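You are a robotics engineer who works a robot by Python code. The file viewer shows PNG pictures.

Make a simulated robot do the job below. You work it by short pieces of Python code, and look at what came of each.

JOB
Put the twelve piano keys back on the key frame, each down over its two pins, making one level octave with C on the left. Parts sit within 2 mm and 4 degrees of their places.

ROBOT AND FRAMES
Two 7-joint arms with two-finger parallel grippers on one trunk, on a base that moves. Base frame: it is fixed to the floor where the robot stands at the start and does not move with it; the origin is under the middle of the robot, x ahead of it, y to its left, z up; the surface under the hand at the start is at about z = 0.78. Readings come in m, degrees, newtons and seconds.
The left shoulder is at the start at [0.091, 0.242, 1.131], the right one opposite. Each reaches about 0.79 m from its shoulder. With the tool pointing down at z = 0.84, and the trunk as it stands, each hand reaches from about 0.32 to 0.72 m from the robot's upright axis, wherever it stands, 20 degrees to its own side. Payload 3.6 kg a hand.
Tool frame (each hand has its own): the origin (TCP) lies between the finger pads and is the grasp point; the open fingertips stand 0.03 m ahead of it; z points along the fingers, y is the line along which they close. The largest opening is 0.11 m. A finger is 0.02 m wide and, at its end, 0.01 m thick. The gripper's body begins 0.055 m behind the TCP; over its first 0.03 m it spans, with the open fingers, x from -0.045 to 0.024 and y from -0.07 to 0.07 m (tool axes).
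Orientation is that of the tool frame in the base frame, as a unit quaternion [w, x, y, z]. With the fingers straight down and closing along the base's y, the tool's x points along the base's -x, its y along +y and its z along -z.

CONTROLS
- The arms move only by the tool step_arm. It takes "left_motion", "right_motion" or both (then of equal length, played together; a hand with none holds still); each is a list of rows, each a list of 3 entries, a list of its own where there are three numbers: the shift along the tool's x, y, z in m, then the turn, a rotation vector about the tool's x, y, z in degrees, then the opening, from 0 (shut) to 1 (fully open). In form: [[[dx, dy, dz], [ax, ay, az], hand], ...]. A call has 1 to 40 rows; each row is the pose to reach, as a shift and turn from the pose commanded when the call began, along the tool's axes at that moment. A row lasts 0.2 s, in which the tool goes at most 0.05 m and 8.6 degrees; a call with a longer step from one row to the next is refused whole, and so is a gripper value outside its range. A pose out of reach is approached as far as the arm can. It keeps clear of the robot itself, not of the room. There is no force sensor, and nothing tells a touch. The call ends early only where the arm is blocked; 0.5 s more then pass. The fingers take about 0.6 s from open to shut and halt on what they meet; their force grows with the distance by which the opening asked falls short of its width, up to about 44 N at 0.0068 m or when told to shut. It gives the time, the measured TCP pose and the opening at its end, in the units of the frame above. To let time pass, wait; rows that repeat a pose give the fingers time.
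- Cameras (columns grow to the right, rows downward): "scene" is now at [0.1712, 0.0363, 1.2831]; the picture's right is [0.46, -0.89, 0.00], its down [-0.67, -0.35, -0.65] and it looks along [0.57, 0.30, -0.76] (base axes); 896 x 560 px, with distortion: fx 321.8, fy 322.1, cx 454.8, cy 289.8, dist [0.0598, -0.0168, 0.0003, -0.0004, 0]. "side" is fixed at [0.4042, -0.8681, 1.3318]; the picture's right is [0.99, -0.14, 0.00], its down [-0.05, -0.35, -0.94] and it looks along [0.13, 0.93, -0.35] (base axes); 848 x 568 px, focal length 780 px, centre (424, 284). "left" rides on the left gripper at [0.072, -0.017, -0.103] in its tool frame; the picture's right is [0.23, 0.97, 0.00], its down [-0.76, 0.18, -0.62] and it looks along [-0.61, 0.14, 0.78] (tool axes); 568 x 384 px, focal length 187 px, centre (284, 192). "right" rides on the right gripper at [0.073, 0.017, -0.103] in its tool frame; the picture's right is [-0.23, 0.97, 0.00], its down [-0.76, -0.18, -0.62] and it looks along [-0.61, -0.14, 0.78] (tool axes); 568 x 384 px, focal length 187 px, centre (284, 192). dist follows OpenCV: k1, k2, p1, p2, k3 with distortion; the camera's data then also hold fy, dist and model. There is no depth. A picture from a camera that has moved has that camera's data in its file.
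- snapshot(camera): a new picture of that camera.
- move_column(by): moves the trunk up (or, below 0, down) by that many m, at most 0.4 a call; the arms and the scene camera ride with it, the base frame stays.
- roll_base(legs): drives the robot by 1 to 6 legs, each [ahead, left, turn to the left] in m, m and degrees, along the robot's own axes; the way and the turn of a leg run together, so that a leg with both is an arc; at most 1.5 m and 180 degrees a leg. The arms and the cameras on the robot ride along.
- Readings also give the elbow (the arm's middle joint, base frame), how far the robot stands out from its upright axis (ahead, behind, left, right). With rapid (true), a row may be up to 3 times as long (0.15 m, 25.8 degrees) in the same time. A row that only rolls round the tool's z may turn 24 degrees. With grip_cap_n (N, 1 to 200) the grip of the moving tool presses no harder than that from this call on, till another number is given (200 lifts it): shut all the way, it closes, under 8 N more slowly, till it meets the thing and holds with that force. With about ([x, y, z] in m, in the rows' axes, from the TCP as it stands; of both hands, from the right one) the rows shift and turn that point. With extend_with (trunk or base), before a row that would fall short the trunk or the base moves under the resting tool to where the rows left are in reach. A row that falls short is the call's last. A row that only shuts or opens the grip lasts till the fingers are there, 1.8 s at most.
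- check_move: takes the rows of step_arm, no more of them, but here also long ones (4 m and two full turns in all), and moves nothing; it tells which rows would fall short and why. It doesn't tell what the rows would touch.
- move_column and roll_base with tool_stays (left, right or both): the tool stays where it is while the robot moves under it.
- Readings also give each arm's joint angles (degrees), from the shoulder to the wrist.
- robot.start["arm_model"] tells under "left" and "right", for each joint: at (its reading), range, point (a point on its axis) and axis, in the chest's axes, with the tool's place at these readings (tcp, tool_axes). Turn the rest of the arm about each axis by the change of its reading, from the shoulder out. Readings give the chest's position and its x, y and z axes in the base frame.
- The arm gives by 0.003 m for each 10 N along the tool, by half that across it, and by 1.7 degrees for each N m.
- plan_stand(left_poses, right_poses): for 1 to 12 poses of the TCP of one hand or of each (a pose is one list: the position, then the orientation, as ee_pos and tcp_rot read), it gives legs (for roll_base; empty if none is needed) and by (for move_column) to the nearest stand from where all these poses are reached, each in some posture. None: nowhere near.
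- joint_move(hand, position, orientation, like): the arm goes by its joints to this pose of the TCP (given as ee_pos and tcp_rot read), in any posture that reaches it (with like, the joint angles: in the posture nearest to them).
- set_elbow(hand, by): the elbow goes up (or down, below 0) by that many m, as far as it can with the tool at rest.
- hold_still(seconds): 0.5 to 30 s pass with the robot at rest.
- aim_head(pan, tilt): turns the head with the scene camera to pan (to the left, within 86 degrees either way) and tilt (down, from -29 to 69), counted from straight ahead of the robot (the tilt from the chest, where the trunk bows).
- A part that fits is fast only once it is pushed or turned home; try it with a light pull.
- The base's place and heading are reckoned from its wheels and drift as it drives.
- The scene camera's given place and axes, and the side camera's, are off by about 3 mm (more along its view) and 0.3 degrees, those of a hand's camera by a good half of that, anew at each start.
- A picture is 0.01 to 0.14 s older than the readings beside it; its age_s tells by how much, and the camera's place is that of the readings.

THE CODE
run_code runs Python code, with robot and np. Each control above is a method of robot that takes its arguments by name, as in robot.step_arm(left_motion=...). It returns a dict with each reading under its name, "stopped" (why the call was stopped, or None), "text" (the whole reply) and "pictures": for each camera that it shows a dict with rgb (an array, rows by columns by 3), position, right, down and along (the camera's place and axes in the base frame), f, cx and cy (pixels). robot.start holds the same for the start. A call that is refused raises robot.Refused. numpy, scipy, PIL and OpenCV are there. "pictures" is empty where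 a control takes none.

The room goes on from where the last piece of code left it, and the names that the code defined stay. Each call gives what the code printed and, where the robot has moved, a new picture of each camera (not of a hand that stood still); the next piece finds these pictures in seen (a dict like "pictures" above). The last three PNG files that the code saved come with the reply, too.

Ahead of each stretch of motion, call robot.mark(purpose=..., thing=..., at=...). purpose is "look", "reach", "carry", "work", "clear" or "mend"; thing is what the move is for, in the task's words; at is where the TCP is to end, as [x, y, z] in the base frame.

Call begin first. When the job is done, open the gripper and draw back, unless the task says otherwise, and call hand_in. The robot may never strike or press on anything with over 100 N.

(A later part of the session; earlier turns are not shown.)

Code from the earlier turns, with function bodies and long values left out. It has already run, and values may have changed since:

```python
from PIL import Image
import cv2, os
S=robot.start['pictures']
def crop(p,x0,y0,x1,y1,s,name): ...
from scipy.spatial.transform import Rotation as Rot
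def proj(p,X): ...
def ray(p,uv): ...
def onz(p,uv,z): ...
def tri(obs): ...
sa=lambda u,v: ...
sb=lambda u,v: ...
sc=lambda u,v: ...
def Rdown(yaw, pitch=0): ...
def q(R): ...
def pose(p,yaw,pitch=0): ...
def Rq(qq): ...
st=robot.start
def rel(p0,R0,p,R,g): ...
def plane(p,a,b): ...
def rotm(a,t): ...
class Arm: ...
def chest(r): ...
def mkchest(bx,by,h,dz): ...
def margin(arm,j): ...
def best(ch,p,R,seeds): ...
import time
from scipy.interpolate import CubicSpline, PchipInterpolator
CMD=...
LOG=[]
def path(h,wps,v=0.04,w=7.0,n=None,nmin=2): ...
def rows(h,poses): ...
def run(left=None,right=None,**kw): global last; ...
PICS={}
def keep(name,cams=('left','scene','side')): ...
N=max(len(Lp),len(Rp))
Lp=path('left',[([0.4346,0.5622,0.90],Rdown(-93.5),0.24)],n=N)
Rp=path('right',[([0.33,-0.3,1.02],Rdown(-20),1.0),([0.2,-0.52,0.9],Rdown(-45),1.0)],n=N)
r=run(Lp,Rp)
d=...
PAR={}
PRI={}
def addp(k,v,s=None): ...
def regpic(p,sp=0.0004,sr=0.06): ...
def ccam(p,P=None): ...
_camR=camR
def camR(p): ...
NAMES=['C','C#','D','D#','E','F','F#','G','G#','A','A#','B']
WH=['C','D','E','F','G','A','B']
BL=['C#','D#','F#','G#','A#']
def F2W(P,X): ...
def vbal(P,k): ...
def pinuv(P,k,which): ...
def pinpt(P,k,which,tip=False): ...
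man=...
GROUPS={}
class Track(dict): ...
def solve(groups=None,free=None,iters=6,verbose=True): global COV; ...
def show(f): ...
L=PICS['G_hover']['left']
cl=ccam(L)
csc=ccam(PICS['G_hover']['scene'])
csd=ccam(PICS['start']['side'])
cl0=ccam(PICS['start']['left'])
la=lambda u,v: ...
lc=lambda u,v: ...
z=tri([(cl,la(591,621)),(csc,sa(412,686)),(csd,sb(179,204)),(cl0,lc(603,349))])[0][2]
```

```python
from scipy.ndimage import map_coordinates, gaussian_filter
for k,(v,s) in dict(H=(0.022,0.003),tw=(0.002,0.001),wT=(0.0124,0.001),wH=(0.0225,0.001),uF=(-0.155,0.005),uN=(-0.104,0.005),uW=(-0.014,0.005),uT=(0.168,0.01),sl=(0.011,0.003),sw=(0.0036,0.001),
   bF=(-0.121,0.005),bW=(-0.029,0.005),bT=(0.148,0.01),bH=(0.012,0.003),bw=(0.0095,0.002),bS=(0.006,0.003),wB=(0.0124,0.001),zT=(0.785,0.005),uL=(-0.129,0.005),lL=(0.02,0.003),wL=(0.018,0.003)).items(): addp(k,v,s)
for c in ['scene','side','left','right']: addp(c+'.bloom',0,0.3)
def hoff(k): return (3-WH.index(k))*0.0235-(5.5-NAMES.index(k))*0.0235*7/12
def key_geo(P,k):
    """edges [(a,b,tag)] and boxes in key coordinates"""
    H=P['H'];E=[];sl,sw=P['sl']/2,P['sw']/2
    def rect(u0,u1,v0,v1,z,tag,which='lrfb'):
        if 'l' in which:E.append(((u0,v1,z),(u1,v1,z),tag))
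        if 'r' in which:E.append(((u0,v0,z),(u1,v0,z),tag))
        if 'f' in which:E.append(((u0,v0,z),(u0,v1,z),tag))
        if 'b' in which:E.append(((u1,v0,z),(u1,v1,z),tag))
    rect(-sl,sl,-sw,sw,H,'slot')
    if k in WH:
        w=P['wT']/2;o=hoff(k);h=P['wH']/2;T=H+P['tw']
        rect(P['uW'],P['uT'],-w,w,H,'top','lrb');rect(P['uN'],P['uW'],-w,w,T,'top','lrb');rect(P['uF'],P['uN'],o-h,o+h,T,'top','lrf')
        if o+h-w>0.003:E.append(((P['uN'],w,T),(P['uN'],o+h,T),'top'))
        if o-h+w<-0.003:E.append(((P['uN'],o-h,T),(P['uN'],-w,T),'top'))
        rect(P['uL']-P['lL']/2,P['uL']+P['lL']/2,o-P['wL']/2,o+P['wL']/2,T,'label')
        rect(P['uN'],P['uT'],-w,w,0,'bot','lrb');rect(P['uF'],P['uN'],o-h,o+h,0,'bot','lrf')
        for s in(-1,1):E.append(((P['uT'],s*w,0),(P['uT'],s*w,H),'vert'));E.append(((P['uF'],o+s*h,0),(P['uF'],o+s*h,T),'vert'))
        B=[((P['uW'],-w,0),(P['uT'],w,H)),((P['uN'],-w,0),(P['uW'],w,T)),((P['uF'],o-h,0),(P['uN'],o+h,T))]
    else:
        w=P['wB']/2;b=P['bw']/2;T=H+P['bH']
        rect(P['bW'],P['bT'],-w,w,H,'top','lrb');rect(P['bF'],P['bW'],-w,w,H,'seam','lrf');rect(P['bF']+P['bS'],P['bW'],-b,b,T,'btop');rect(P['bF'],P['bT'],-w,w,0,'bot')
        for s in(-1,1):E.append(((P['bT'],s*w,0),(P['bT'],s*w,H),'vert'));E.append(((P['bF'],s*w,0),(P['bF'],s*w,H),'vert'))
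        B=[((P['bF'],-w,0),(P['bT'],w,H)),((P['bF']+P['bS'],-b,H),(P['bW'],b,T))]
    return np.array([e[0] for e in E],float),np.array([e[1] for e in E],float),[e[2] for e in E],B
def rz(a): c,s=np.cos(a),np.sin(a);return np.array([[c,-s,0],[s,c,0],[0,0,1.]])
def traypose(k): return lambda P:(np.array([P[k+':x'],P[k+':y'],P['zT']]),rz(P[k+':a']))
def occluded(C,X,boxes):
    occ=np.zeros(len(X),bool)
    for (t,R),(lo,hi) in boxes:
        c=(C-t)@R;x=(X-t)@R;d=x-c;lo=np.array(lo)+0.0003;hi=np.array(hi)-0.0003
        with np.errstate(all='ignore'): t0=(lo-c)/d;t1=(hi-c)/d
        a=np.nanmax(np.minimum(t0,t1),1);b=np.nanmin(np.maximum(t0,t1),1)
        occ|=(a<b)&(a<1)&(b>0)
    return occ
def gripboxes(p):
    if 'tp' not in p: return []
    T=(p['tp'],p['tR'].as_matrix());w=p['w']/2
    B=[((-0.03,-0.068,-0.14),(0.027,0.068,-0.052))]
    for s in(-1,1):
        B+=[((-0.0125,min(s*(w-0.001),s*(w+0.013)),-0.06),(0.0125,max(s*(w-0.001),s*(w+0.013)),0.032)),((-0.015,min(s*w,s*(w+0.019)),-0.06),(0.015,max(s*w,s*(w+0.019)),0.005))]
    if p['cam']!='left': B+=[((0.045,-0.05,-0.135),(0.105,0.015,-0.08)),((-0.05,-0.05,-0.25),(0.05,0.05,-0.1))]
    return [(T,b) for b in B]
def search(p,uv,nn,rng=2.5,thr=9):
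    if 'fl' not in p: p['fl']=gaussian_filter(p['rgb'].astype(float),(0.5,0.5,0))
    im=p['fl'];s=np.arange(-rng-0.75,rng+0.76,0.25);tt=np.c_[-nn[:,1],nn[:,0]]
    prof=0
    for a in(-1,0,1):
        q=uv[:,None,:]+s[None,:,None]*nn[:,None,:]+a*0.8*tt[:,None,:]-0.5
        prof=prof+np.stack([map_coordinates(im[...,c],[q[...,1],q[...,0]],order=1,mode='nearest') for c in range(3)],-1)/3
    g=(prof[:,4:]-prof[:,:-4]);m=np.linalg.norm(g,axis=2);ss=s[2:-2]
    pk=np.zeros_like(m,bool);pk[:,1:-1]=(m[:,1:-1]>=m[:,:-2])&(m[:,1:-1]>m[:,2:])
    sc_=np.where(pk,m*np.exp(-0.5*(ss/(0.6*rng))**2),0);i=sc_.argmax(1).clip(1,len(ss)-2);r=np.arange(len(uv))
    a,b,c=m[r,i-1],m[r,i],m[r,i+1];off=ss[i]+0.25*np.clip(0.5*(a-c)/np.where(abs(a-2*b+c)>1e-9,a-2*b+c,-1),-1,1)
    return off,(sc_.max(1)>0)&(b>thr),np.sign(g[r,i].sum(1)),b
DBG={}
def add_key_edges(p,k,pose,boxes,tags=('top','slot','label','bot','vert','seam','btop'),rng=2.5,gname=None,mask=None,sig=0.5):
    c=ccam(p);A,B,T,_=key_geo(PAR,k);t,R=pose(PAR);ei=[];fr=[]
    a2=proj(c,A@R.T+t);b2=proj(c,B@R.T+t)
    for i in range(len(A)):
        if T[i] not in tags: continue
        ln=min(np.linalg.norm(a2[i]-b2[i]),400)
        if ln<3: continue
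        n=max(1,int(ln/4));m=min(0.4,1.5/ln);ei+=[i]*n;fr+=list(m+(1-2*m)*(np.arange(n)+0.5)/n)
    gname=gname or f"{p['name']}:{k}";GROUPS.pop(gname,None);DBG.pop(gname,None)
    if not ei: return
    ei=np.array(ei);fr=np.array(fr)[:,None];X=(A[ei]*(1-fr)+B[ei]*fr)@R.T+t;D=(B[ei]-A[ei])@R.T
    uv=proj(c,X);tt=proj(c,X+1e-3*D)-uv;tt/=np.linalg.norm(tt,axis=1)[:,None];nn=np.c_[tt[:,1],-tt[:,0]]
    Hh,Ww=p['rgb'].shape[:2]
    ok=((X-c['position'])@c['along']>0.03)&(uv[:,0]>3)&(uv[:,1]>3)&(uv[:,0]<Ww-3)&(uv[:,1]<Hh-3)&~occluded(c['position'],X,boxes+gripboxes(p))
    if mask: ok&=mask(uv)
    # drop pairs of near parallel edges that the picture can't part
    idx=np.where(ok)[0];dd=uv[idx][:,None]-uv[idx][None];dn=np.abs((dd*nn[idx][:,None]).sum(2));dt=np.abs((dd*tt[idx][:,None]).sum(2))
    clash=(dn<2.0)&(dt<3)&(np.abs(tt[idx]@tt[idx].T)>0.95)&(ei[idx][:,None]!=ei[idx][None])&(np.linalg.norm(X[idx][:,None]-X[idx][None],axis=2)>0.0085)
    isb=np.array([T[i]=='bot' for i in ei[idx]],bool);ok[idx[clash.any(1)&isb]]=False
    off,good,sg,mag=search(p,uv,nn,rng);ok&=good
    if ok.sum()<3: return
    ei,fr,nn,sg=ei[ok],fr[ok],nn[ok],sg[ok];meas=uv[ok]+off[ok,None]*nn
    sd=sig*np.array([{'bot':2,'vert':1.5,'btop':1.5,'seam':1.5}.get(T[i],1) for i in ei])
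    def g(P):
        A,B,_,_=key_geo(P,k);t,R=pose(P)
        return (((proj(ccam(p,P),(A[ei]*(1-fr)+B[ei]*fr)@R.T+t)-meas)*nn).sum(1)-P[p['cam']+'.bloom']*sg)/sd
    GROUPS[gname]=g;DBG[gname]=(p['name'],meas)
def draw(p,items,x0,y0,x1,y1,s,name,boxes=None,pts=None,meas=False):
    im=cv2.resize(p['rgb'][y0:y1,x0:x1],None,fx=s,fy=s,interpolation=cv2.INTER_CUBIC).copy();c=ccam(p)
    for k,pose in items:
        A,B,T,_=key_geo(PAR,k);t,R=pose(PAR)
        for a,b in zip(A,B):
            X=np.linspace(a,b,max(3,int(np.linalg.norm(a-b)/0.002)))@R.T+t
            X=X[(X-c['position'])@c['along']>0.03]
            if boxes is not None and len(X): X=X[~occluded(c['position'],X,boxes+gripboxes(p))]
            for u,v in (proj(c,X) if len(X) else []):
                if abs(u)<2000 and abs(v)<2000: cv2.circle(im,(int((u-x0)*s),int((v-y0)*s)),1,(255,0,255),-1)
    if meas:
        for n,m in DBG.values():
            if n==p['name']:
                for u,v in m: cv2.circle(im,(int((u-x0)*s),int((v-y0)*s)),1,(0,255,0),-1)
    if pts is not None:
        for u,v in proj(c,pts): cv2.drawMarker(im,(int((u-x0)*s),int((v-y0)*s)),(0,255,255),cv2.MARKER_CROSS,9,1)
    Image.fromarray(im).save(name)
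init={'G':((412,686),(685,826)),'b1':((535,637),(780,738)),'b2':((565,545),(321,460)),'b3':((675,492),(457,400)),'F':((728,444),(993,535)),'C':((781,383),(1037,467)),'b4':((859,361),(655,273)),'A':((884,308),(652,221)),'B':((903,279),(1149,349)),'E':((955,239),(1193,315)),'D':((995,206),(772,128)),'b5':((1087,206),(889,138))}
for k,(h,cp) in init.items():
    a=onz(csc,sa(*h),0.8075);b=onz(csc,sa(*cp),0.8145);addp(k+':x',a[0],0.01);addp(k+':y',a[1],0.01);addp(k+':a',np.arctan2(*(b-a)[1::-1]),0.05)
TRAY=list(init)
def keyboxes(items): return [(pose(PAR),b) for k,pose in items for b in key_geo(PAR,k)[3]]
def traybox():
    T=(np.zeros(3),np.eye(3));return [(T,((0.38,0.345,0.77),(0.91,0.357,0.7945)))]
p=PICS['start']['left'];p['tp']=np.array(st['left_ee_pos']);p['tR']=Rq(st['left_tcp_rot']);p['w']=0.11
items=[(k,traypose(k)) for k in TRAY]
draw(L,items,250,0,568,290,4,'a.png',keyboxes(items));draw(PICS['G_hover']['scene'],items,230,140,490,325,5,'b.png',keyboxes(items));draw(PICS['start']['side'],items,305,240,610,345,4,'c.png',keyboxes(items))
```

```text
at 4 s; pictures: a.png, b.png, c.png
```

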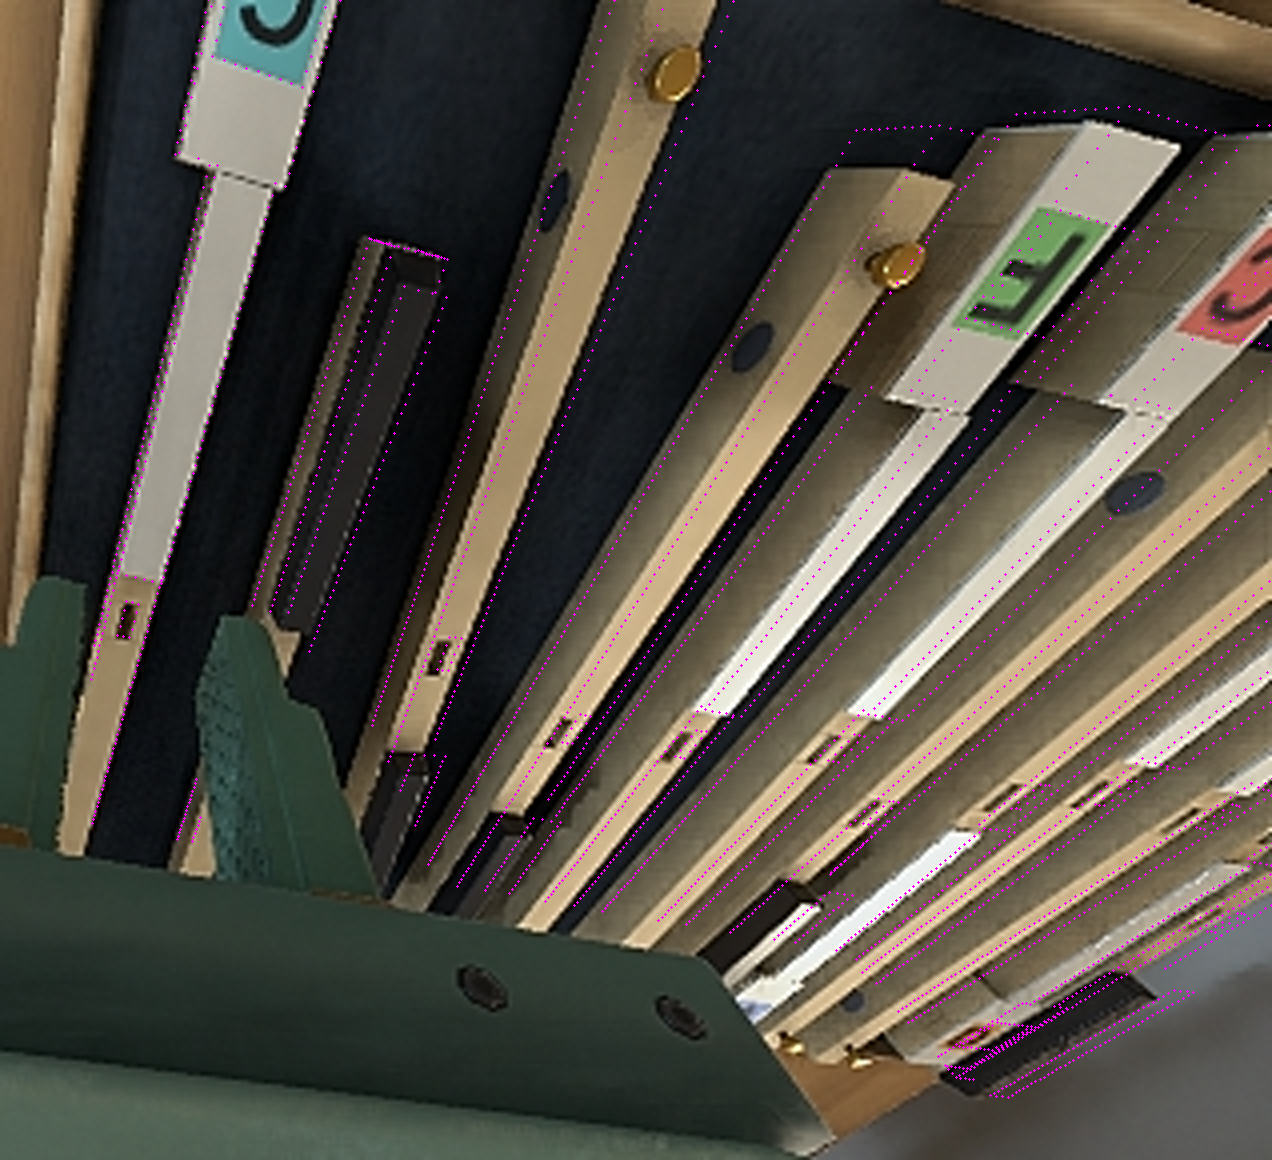

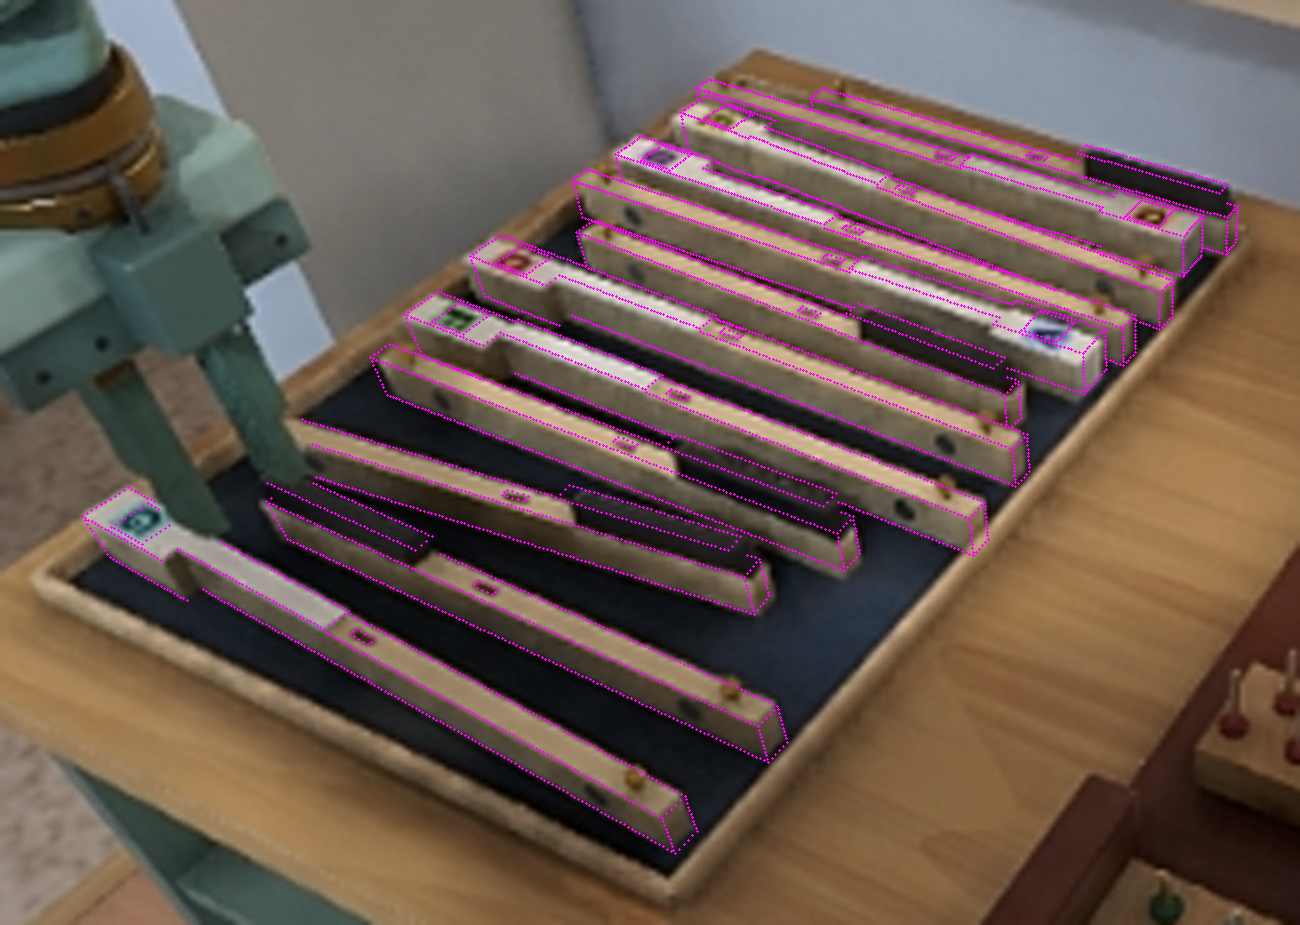

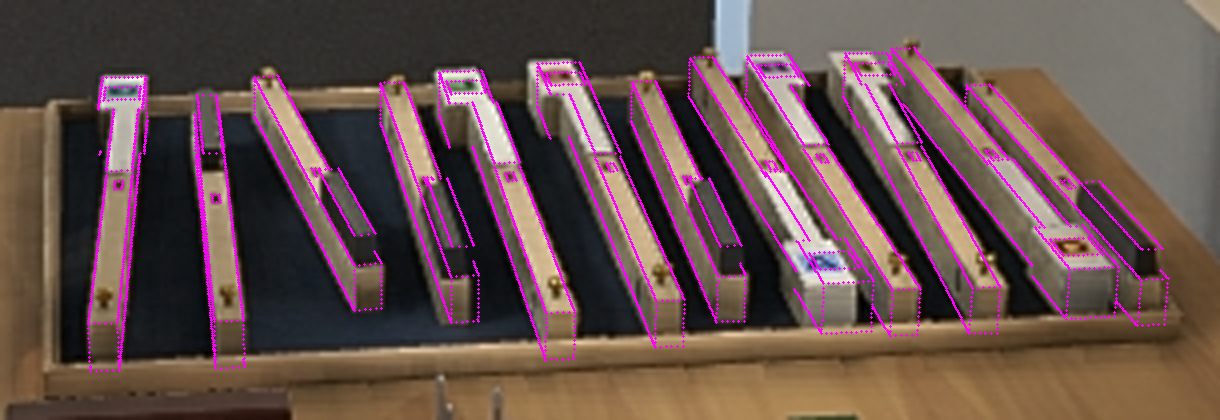

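```python
addp('uC',0.15,0.01);addp('bC',0.13,0.01);addp('cH',0.007,0.003)
def kpt(P,k,w):
    return {'h':(0,0,P['H']),'c':(P['uC'] if k in WH else P['bC'],0,P['H']+P['cH']),'l':(P['uL'],hoff(k) if k in WH else 0,P['H']+P['tw'])}[w]
def addpts(p,name,lst,sig=0.5):
    uv=np.array([a[2] for a in lst])
    def g(P):
        X=[]
        for k,w,_ in lst: t,R=traypose(k)(P);X.append(t+R@np.array(kpt(P,k,w)))
        return (proj(ccam(p,P),X)-uv).ravel()/sig
    GROUPS[name]=g
addpts(PICS['G_hover']['scene'],'pt_sc',[(k,'h',sa(*h)) for k,(h,c) in init.items()]+[(k,'c',sa(*c)) for k,(h,c) in init.items()]+[(k,'l',sa(*u)) for k,u in {'G':(188,572),'F':(503,367),'C':(561,310),'B':(708,205),'E':(766,170),'A':(1098,384),'D':(1202,265)}.items()])
hs={'G':(179,204),'b1':(274,218),'b2':(375,192),'b3':(485,201),'F':(569,196),'C':(665,187),'b4':(748,201),'A':(826,184),'B':(880,176),'E':(968,175),'D':(1048,170),'b5':(1122,200)}
cs={'G':(163,316),'b1':(288,314),'b2':(328,96),'b3':(456,103),'F':(616,302),'C':(722,291),'b4':(707,100),'A':(768,76),'B':(958,281),'E':(1046,279),'D':(971,67),'b5':(1050,103)}
ls={'G':(183,110),'F':(520,105),'C':(614,96),'B':(832,88),'E':(916,86),'A':(879,282),'D':(1132,266)}
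addpts(PICS['start']['side'],'pt_sd',[(k,w,sb(*u)) for w,dd in(('h',hs),('c',cs),('l',ls)) for k,u in dd.items()])
lb=lambda u,v:(380+u/6,v/6)
addpts(L,'pt_l',[('G','h',la(591,621)),('b2','h',la(902,658)),('b3','h',lb(57,1099)),('F','h',lb(234,1120)),('C','h',lb(455,1124)),('b2','c',lb(235,110)),('b3','c',lb(572,398)),('F','l',lb(762,412))],0.7)
addpts(PICS['start']['left'],'pt_l0',[('G','h',lc(603,349)),('b1','h',lc(501,444)),('b2','h',lc(537,565)),('b3','h',lc(455,648)),('G','c',lc(154,231)),('b1','c',lc(128,377))])
solve()
PAR['uT']=0.165;PAR['bT']=0.142;PAR['uF']=-0.153;PAR['bW']=-0.027
def tray_edges(pics,keys,rng):
    items=[(k,traypose(k)) for k in TRAY];bx=keyboxes(items)+traybox()
    for p in pics:
        for k in keys: add_key_edges(p,k,traypose(k),bx,rng=rng)
pics=[L,PICS['start']['left'],PICS['G_hover']['scene'],PICS['start']['side']]
t0=time.time()
for rg in(3,2,1.5):
    tray_edges(pics,TRAY,rg);solve(iters=2,verbose=rg==1.5)
print(time.time()-t0)
show(lambda n:'.' not in n);show(lambda n:n.split('.')[0] in('scene','side','left','right','start_left','G_hover_left'))
draw(L,items,250,0,568,290,4,'a.png',keyboxes(items));draw(PICS['G_hover']['scene'],items,230,140,490,325,5,'b.png',keyboxes(items));draw(PICS['start']['side'],items,305,240,610,345,4,'c.png',keyboxes(items))
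```

```text
{'man_G_hover_scene': (70, 0.19), 'man_start_left': (64, 0.31), 'man_start_right': (48, 0.19), 'man_start_side': (54, 0.41), 'pt_sc': (62, 0.31), 'pt_sd': (62, 0.24), 'pt_l': (16, 0.25), 'pt_l0': (12, 0.29)}
{'man_G_hover_scene': (70, 0.23), 'man_start_left': (64, 0.31), 'man_start_right': (48, 0.19), 'man_start_side': (54, 0.45), 'pt_sc': (62, 0.5), 'pt_sd': (62, 0.41), 'pt_l': (16, 0.19), 'pt_l0': (12, 0.28), 'G_hover_left:G': (113, 0.25), 'G_hover_left:b1': (104, 0.14), 'G_hover_left:b2': (149, 0.11), 'G_hover_left:b3': (158, 0.09), 'G_hover_left:F': (201, 0.16), 'G_hover_left:C': (192, 0.13), 'G_hover_left:b4': (103, 0.12), 'G_hover_left:A': (91, 0.11), 'G_hover_left:B': (66, 0.12), 'G_hover_left:E': (56, 0.16), 'G_hover_left:D': (60, 0.56), 'G_hover_left:b5': (68, 0.21), 'start_left:G': (108, 0.17), 'start_left:b1': (100, 0.19), 'start_left:b2': (86, 0.27), 'start_left:b3': (34, 0.15), 'G_hover_scene:G': (103, 0.16), 'G_hover_scene:b1': (87, 0.17), 'G_hover_scene:b2': (83, 0.11), 'G_hover_scene:b3': (83, 0.16), 'G_hover_scene:F': (87, 0.15), 'G_hover_scene:C': (94, 0.18), 'G_hover_scene:b4': (76, 0.26), 'G_hover_scene:A': (81, 0.33), 'G_hover_scene:B': (61, 0.21), 'G_hover_scene:E': (83, 0.3), 'G_hover_scene:D': (70, 0.31), 'G_hover_scene:b5': (48, 0.21), 'start_side:G': (45, 0.42), 'start_side:b1': (40, 0.49), 'start_side:b2': (53, 0.15), 'start_side:b3': (49, 0.24), 'start_side:F': (60, 0.11), 'start_side:C': (60, 0.17), 'start_side:b4': (53, 0.18), 'start_side:A': (62, 0.13), 'start_side:B': (63, 0.22), 'start_side:E': (62, 0.15), 'start_side:D': (67, 0.14), 'start_side:b5': (38, 0.2)}
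2.969210624694824
fx=542.11(0.73)  fy=117.20(0.87)  fyaw=-17.17(1.70)  P=23.59(0.09)  Q=13.72(0.04)  uFW=-132.75(0.36)  uFB=-79.81(0.28)  uBB=20.06(0.22)  zF=811.19(1.42)  zB=821.59(1.40)  zFT=828.13(1.43)  zBT=852.37(1.39)  H=21.64(0.13)  tw=1.84(0.07)  wT=12.46(0.11)  wH=22.27(0.13)  uF=-155.97(0.43)  uN=-104.99(0.36)  uW=-15.04(0.30)  uT=165.76(0.58)  sl=12.55(0.43)  sw=4.87(0.26)  bF=-123.21(0.52)  bW=-29.72(0.74)  bT=143.85(0.49)  bH=12.98(0.16)  bw=8.87(0.19)  bS=5.35(0.39)  wB=12.50(0.10)  zT=784.17(1.45)  uL=-131.98(0.38)  lL=22.00(0.21)  wL=18.05(0.18)  G:x=433.90(0.50)  G:y=533.91(0.60)  G:a=-1645.12(1.57)  b1:x=478.62(0.52)  b1:y=509.55(0.64)  b1:a=-1590.70(1.70)  b2:x=529.06(0.56)  b2:y=537.73(0.66)  b2:a=1667.16(1.70)  b3:x=579.32(0.62)  b3:y=517.57(0.67)  b3:a=1553.54(1.76)  F:x=620.58(0.67)  F:y=519.12(0.67)  F:a=-1583.51(1.67)  C:x=669.18(0.75)  C:y=526.52(0.71)  C:a=-1589.21(1.76)  b4:x=704.67(0.81)  b4:y=503.41(0.82)  b4:a=1529.97(2.08)  A:x=746.12(0.88)  A:y=518.12(0.84)  A:a=1535.79(2.00)  B:x=775.11(0.94)  B:y=524.80(0.88)  B:a=-1587.56(2.11)  E:x=818.51(1.02)  E:y=519.62(0.96)  E:a=-1616.81(2.15)  D:x=859.11(1.11)  D:y=520.73(0.98)  D:a=1552.86(2.21)  b5:x=883.51(1.16)  b5:y=476.47(1.18)  b5:a=1553.75(2.89)  uC=150.29(0.60)  bC=130.23(0.47)  cH=6.50(0.27)
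scene.t0=-2.93(1.23)  scene.r0=5.30(1.41)  scene.t1=-0.82(1.18)  scene.r1=5.54(1.77)  scene.t2=-0.08(1.57)  scene.r2=-0.62(1.53)  side.t0=1.16(2.00)  side.r0=1.41(0.77)  side.t1=-2.01(1.56)  side.r1=-2.28(1.38)  side.t2=-2.90(3.01)  side.r2=0.09(0.86)  left.t0=-1.55(0.56)  left.r0=0.62(1.06)  left.t1=-0.33(0.95)  left.r1=-1.05(1.33)  left.t2=-1.06(1.17)  left.r2=-1.49(1.31)  right.t0=0.13(1.19)  right.r0=-0.83(2.45)  right.t1=-1.09(1.17)  right.r1=0.61(2.45)  right.t2=0.90(1.35)  right.r2=0.74(2.18)  start_left.t0=-0.10(0.39)  start_left.r0=0.12(0.95)  start_left.t1=-0.00(0.38)  start_left.r1=0.31(0.93)  start_left.t2=0.06(0.37)  start_left.r2=-0.15(0.81)  G_hover_left.t0=0.02(0.39)  G_hover_left.r0=-0.04(0.92)  G_hover_left.t1=-0.02(0.38)  G_hover_left.r1=-0.44(0.92)  G_hover_left.t2=-0.09(0.37)  G_hover_left.r2=-0.03(0.81)  scene.bloom=132.09(22.58)  side.bloom=224.06(28.71)  left.bloom=132.14(28.31)  right.bloom=0.00(0.00)
at 4 s; pictures: a.png, b.png, c.png
```

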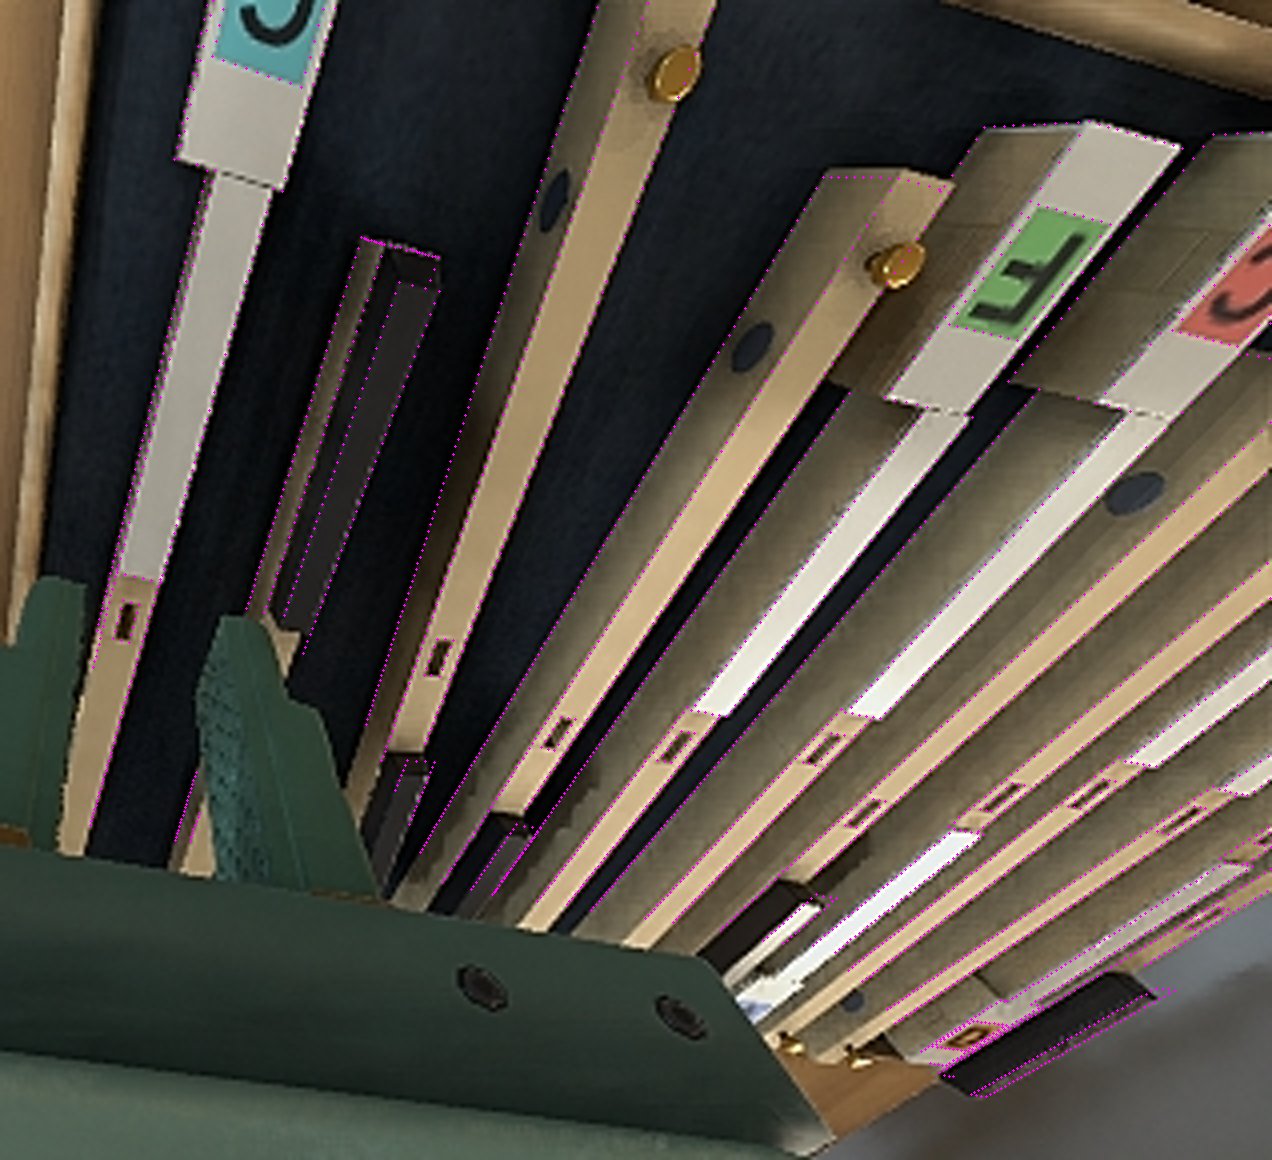

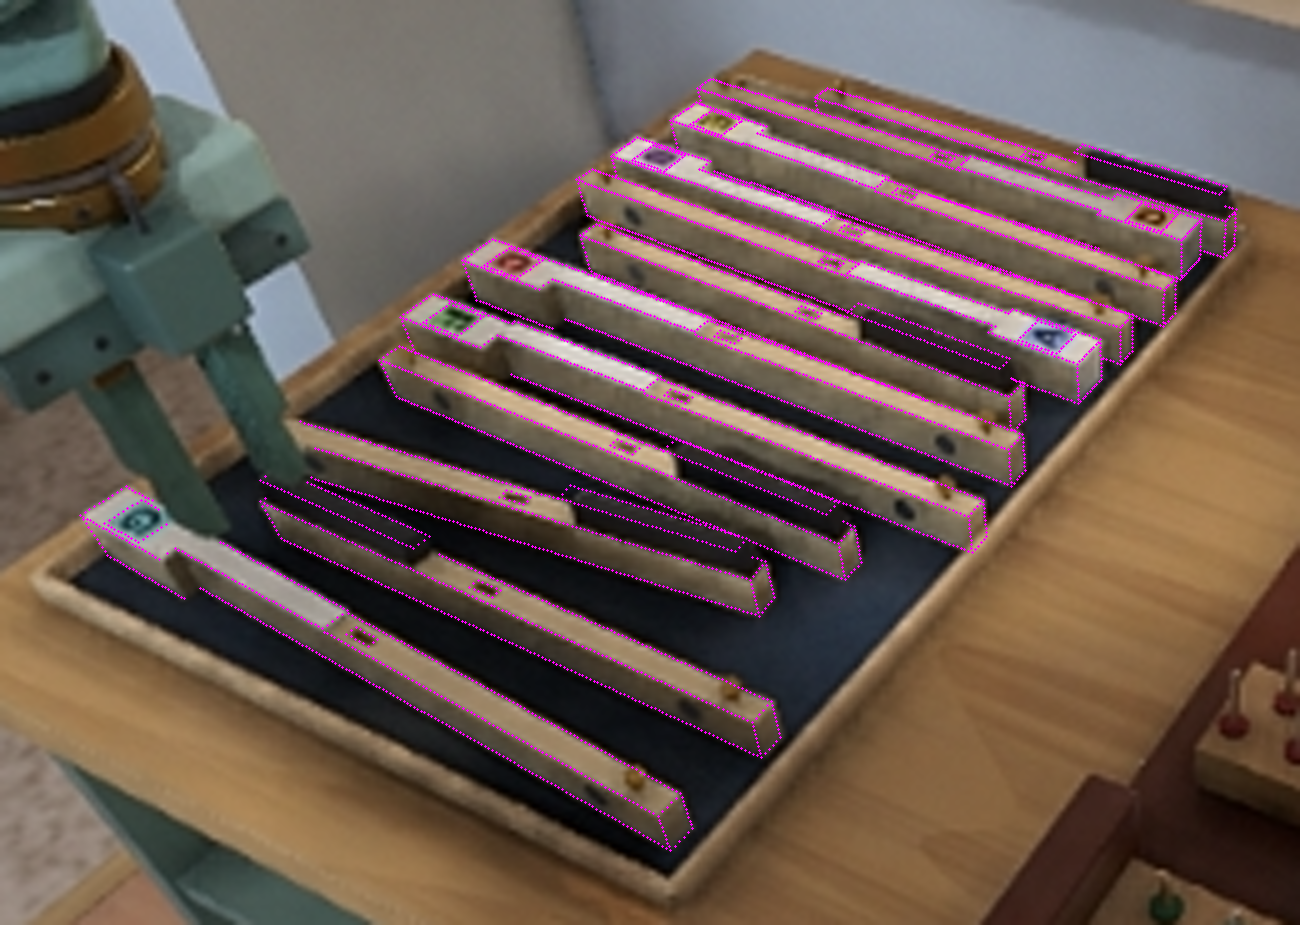

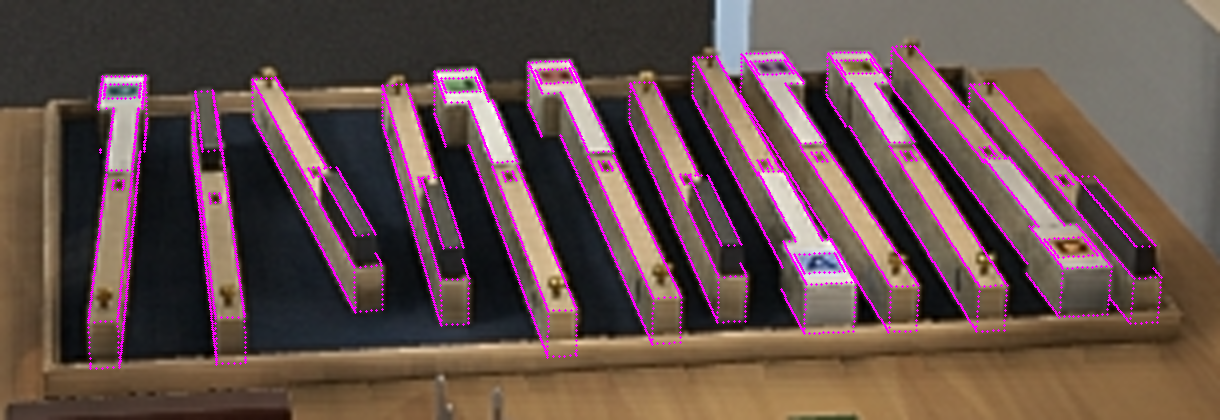

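```python
mr=np.array([0.227,0.974,0.]);ma=np.array([-0.607,0.1415,0.782]);ma/=np.linalg.norm(ma);mr-=ma*(ma@mr);mr/=np.linalg.norm(mr)
MR=np.array([mr,np.cross(ma,mr),ma]);MT=np.array([0.0723,-0.017,-0.1028])
def toolpose(p,P=None):
    """tool pose as told by the hand camera's place (with the picture's own small offset)"""
    P=P or PAR;n=p['name']
    if 'R0' not in p: p['R0']=camR(p)
    t=np.array([P.get(f'{n}.t{i}',0) for i in range(3)]);r=np.array([P.get(f'{n}.r{i}',0) for i in range(3)],float)
    R=cv2.Rodrigues(r)[0]@p['R0'];Rt=R.T@MR
    return p['position']+p['R0'].T@t-Rt@MT,Rt
_keep=keep
def keep(name,cams=('left','scene','side')):
    d=_keep(name,cams)
    for c,p in d.items(): p['name']=name+'_'+c;p['cmd']=CMD['left'];regpic(p)
    t,R=toolpose(d['left']);print(name,'cam-tool minus cmd: mm',np.round((t-CMD['left'][0])*1e3,2),'deg',np.round((Rot.from_matrix(R)*CMD['left'][1].inv()).as_rotvec(degrees=True),2))
    return d
for p in (PICS['start']['left'],L):
    t,R=toolpose(p);print(t,p['tp'],(Rot.from_matrix(R)*p['tR'].inv()).as_rotvec(degrees=True))
def grip_pose(k,u,z):
    t,R=traypose(k)(PAR);return t+R@np.array([u,0,z+0.03]),Rdown(np.degrees(PAR[k+':a']))
gp,gR=grip_pose('G',-0.045,0.006);print(gp)
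robot.mark(purpose='reach',thing='G key',at=list(map(float,gp)))
pp=path('left',[(gp+[0,0,0.04],gR,0.24),(gp,gR,0.24)],v=0.025)
run(pp);keep('G_down')
run([(gp,gR,0.0)]);d=keep('G_grip')
crop(d['left'],184,0,424,260,4,'a.png')
```

```text
[0.341  0.458  1.0406] [0.3415 0.4572 1.0399] [-0.0351  0.0423  0.0463]
[0.4336 0.5624 0.9004] [0.4347 0.5617 0.9012] [-0.0713  0.0383  0.0109]
[0.4372 0.5788 0.8202]
t 5.4 L [0.4377 0.5787 0.8208] err mm [ 0.5 -0.1  0.6] deg [-0.15  0.33  0.29] w 0.026 j [-48.6, 107.4, 24.7, 79.3, 126.1, -66.7, -79.5]
G_down cam-tool minus cmd: mm [-0.59  0.06 -0.09] deg [-0.02  0.26  0.26]
t 5.9 L [0.4379 0.5788 0.8213] err mm [0.7 0.  1.1] deg [0.01 0.32 0.29] w 0.0116 j [-48.6, 107.5, 24.7, 79.3, 126.1, -66.8, -79.4]
G_grip cam-tool minus cmd: mm [-0.3   0.21  0.37] deg [0.01 0.26 0.25]
at 6 s; pictures: scene, left, side, a.png
```

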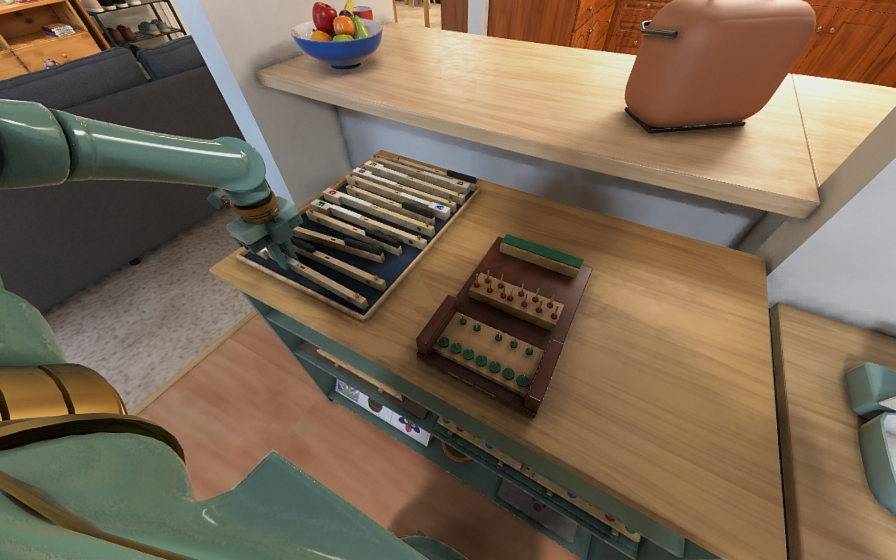

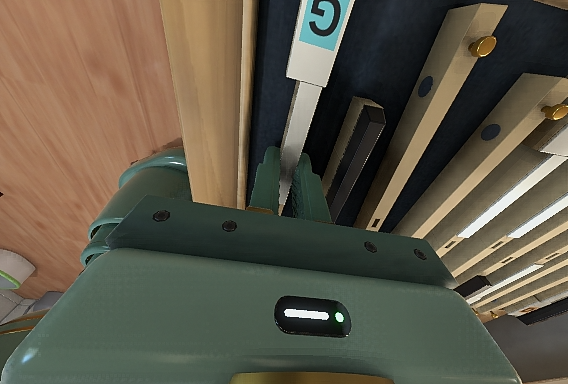

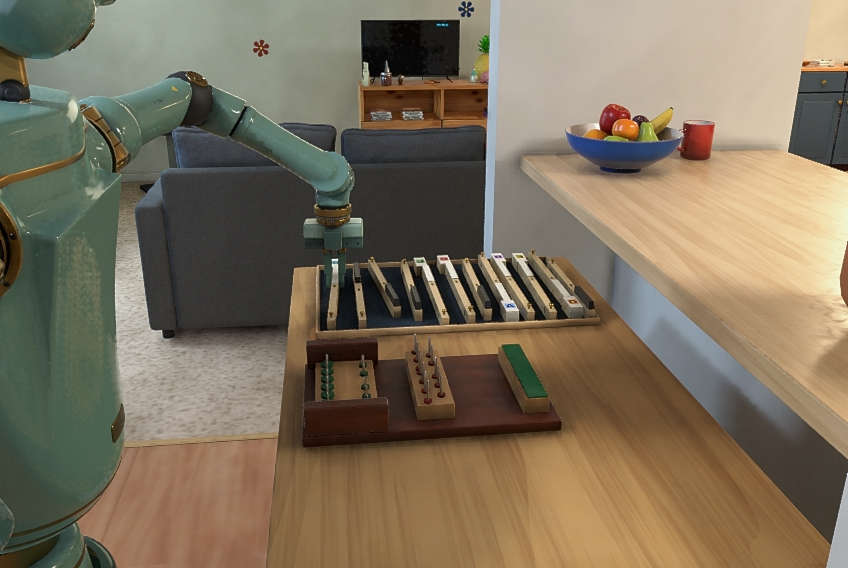

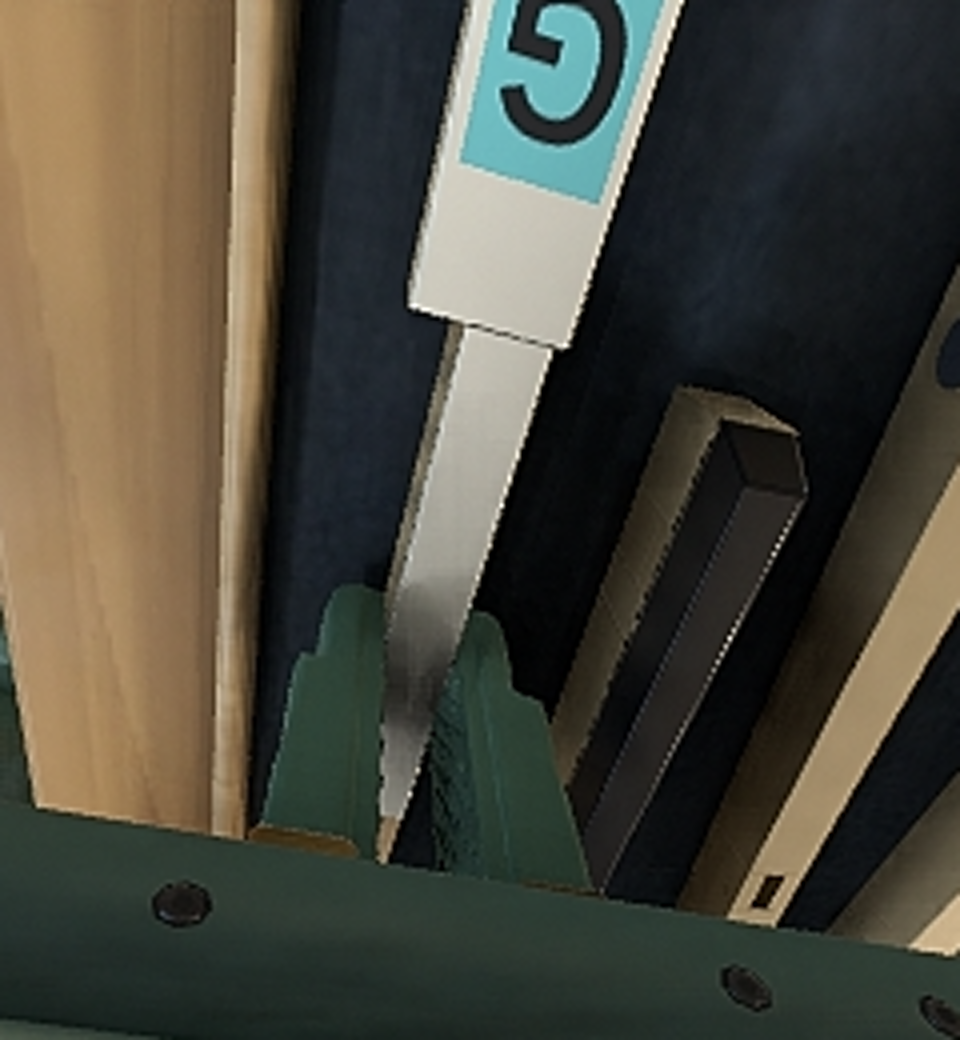

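```python
for k in('bT','bF','bW','uT'): print(k,PAR[k])
PAR['bT']=0.1455
def handpose(p,g):
    """key pose in the world from its pose in the hand (params g+':...')"""
    def f(P):
        t,R=toolpose(p,P)
        Rk=np.diag([-1.,1,-1])@cv2.Rodrigues(np.array([P[g+':rx'],P[g+':ry'],P[g+':rz']]))[0]
        return t+R@(np.array([0,P[g+':v'],0])+Rk@np.array([-P[g+':u'],0,-P[g+':z']])),R@Rk
    return f
def newgrip(g,u,z):
    addp(g+':u',u,0.003);addp(g+':z',z,0.003);addp(g+':v',0,0.0004);addp(g+':rx',0,0.005);addp(g+':ry',0,0.01);addp(g+':rz',0,0.003)
newgrip('gG0',-0.045,0.036)
pd=PICS['G_down']['left'];pg=PICS['G_grip']['left']
for rg in(3,2,1.5):
    tray_edges([pd,L],TRAY,rg);tray_edges([pg],TRAY[1:],rg)
    hp=handpose(pg,'gG0');add_key_edges(pg,'G',hp,keyboxes([('G',hp)]),rng=rg,tags=('top','label'))
    solve(iters=2,verbose=False)
show(lambda n:'.' not in n);show(lambda n:n.split('.')[0] in('scene','side','left','start_left','G_hover_left','G_down_left','G_grip_left'))
def target(k,g,dz,pitch=0.0,du=0.0,dv=0.0,P=None):
    """tool pose that puts key k (held as g) over its pins, its slot dz above the washer, nose down by pitch (deg)"""
    P=P or PAR
    u,v=pinuv(P,k,'b');o=F2W(P,np.array([u+du,v+dv,P['zB']+dz]))[0]
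    Rw=rz(P['fyaw'])@cv2.Rodrigues(np.array([0,-np.radians(pitch),0.]))[0]
    Rk=np.diag([-1.,1,-1])@cv2.Rodrigues(np.array([P[g+':rx'],P[g+':ry'],P[g+':rz']]))[0]
    R=Rw@Rk.T
    return o-R@(np.array([0,P[g+':v'],0])+Rk@np.array([-P[g+':u'],0,-P[g+':z']])),Rot.from_matrix(R)
tp_,tR_=target('G','gG0',0.045);print(tp_,tR_.as_euler('zyx',degrees=True))
wp=[(gp+[0,0,0.05],gR,0),(gp+[0.01,-0.05,0.095],Rdown(-85),0),(np.array([0.49,0.2,0.925]),Rdown(-15),0),(tp_,tR_,0)]
pp=path('left',wp,v=0.04);print(len(pp),robot.check_move(left_motion=rows('left',pp))['text'])
```

```text
bT 0.1438514254992196
bF -0.12321149034982436
bW -0.02971628246139687
uT 0.1657628853668565
fx=541.97(0.67)  fy=117.07(0.77)  fyaw=-17.24(1.55)  P=23.60(0.08)  Q=13.72(0.04)  uFW=-132.74(0.32)  uFB=-79.80(0.27)  uBB=20.04(0.22)  zF=811.14(1.27)  zB=821.53(1.26)  zFT=828.08(1.29)  zBT=852.34(1.25)  H=21.57(0.09)  tw=1.89(0.04)  wT=12.44(0.07)  wH=22.24(0.08)  uF=-156.05(0.37)  uN=-105.13(0.29)  uW=-15.08(0.23)  uT=165.71(0.54)  sl=12.84(0.32)  sw=4.85(0.20)  bF=-123.00(0.46)  bW=-29.63(0.73)  bT=145.12(0.36)  bH=12.93(0.11)  bw=9.08(0.11)  bS=5.77(0.17)  wB=12.51(0.05)  zT=784.13(1.28)  uL=-132.00(0.32)  lL=22.01(0.18)  wL=18.09(0.08)  G:x=433.74(0.34)  G:y=533.84(0.51)  G:a=-1644.89(1.36)  b1:x=478.44(0.36)  b1:y=509.94(0.55)  b1:a=-1590.68(1.47)  b2:x=528.93(0.39)  b2:y=537.40(0.53)  b2:a=1667.51(1.41)  b3:x=579.13(0.45)  b3:y=517.67(0.55)  b3:a=1553.71(1.51)  F:x=620.34(0.50)  F:y=518.94(0.56)  F:a=-1583.65(1.50)  C:x=668.88(0.57)  C:y=526.33(0.59)  C:a=-1588.97(1.60)  b4:x=704.37(0.63)  b4:y=503.19(0.66)  b4:a=1529.51(1.89)  A:x=745.78(0.69)  A:y=517.97(0.67)  A:a=1535.32(1.85)  B:x=774.75(0.74)  B:y=524.53(0.76)  B:a=-1587.31(1.95)  E:x=818.13(0.82)  E:y=519.34(0.84)  E:a=-1616.56(2.01)  D:x=858.64(0.89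)  D:y=520.30(0.83)  D:a=1553.10(2.06)  b5:x=883.13(0.95)  b5:y=475.92(1.06)  b5:a=1554.38(2.71)  uC=150.24(0.56)  bC=130.37(0.42)  cH=6.53(0.27)  gG0:u=-45.40(0.50)  gG0:z=35.15(1.35)  gG0:v=-0.14(0.31)  gG0:rx=-0.70(4.96)  gG0:ry=1.87(7.94)  gG0:rz=-1.11(1.90)
scene.t0=-2.65(1.16)  scene.r0=5.86(1.37)  scene.t1=-0.98(1.10)  scene.r1=5.96(1.69)  scene.t2=-0.24(1.48)  scene.r2=-0.77(1.45)  side.t0=1.35(1.88)  side.r0=1.21(0.73)  side.t1=-1.60(1.46)  side.r1=-2.01(1.25)  side.t2=-2.36(2.67)  side.r2=-0.20(0.80)  left.t0=-1.31(0.36)  left.r0=1.05(0.76)  left.t1=-0.67(0.86)  left.r1=-0.75(1.07)  left.t2=-1.21(1.04)  left.r2=-0.95(1.11)  start_left.t0=-0.18(0.36)  start_left.r0=0.07(0.91)  start_left.t1=-0.00(0.37)  start_left.r1=0.35(0.87)  start_left.t2=0.13(0.36)  start_left.r2=-0.45(0.70)  G_hover_left.t0=-0.30(0.24)  G_hover_left.r0=-0.17(0.70)  G_hover_left.t1=0.23(0.25)  G_hover_left.r1=-0.20(0.69)  G_hover_left.t2=0.12(0.25)  G_hover_left.r2=-0.64(0.62)  scene.bloom=130.42(20.69)  side.bloom=224.84(25.78)  left.bloom=127.49(19.01)  G_down_left.t0=0.16(0.23)  G_down_left.r0=-0.08(0.68)  G_down_left.t1=-0.15(0.25)  G_down_left.r1=0.10(0.70)  G_down_left.t2=-0.15(0.24)  G_down_left.r2=0.57(0.62)  G_grip_left.t0=0.11(0.24)  G_grip_left.r0=0.27(0.69)  G_grip_left.t1=-0.13(0.25)  G_grip_left.r1=-0.12(0.74)  G_grip_left.t2=-0.17(0.25)  G_grip_left.r2=0.32(0.67)
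[0.4962 0.0974 0.9017] [-179.0759    0.108  -179.9617]
19 left hand would fall short: row 17, 18, 19 (row 17: joint 1, 2 at its end (1 is at the shoulder); short by 0.025 m and 3.0 degrees; another posture of the arm reaches the last pose; with extend_with the robot looks for a place from which the rows are in reach)
at 6 s; pictures: scene, side
```

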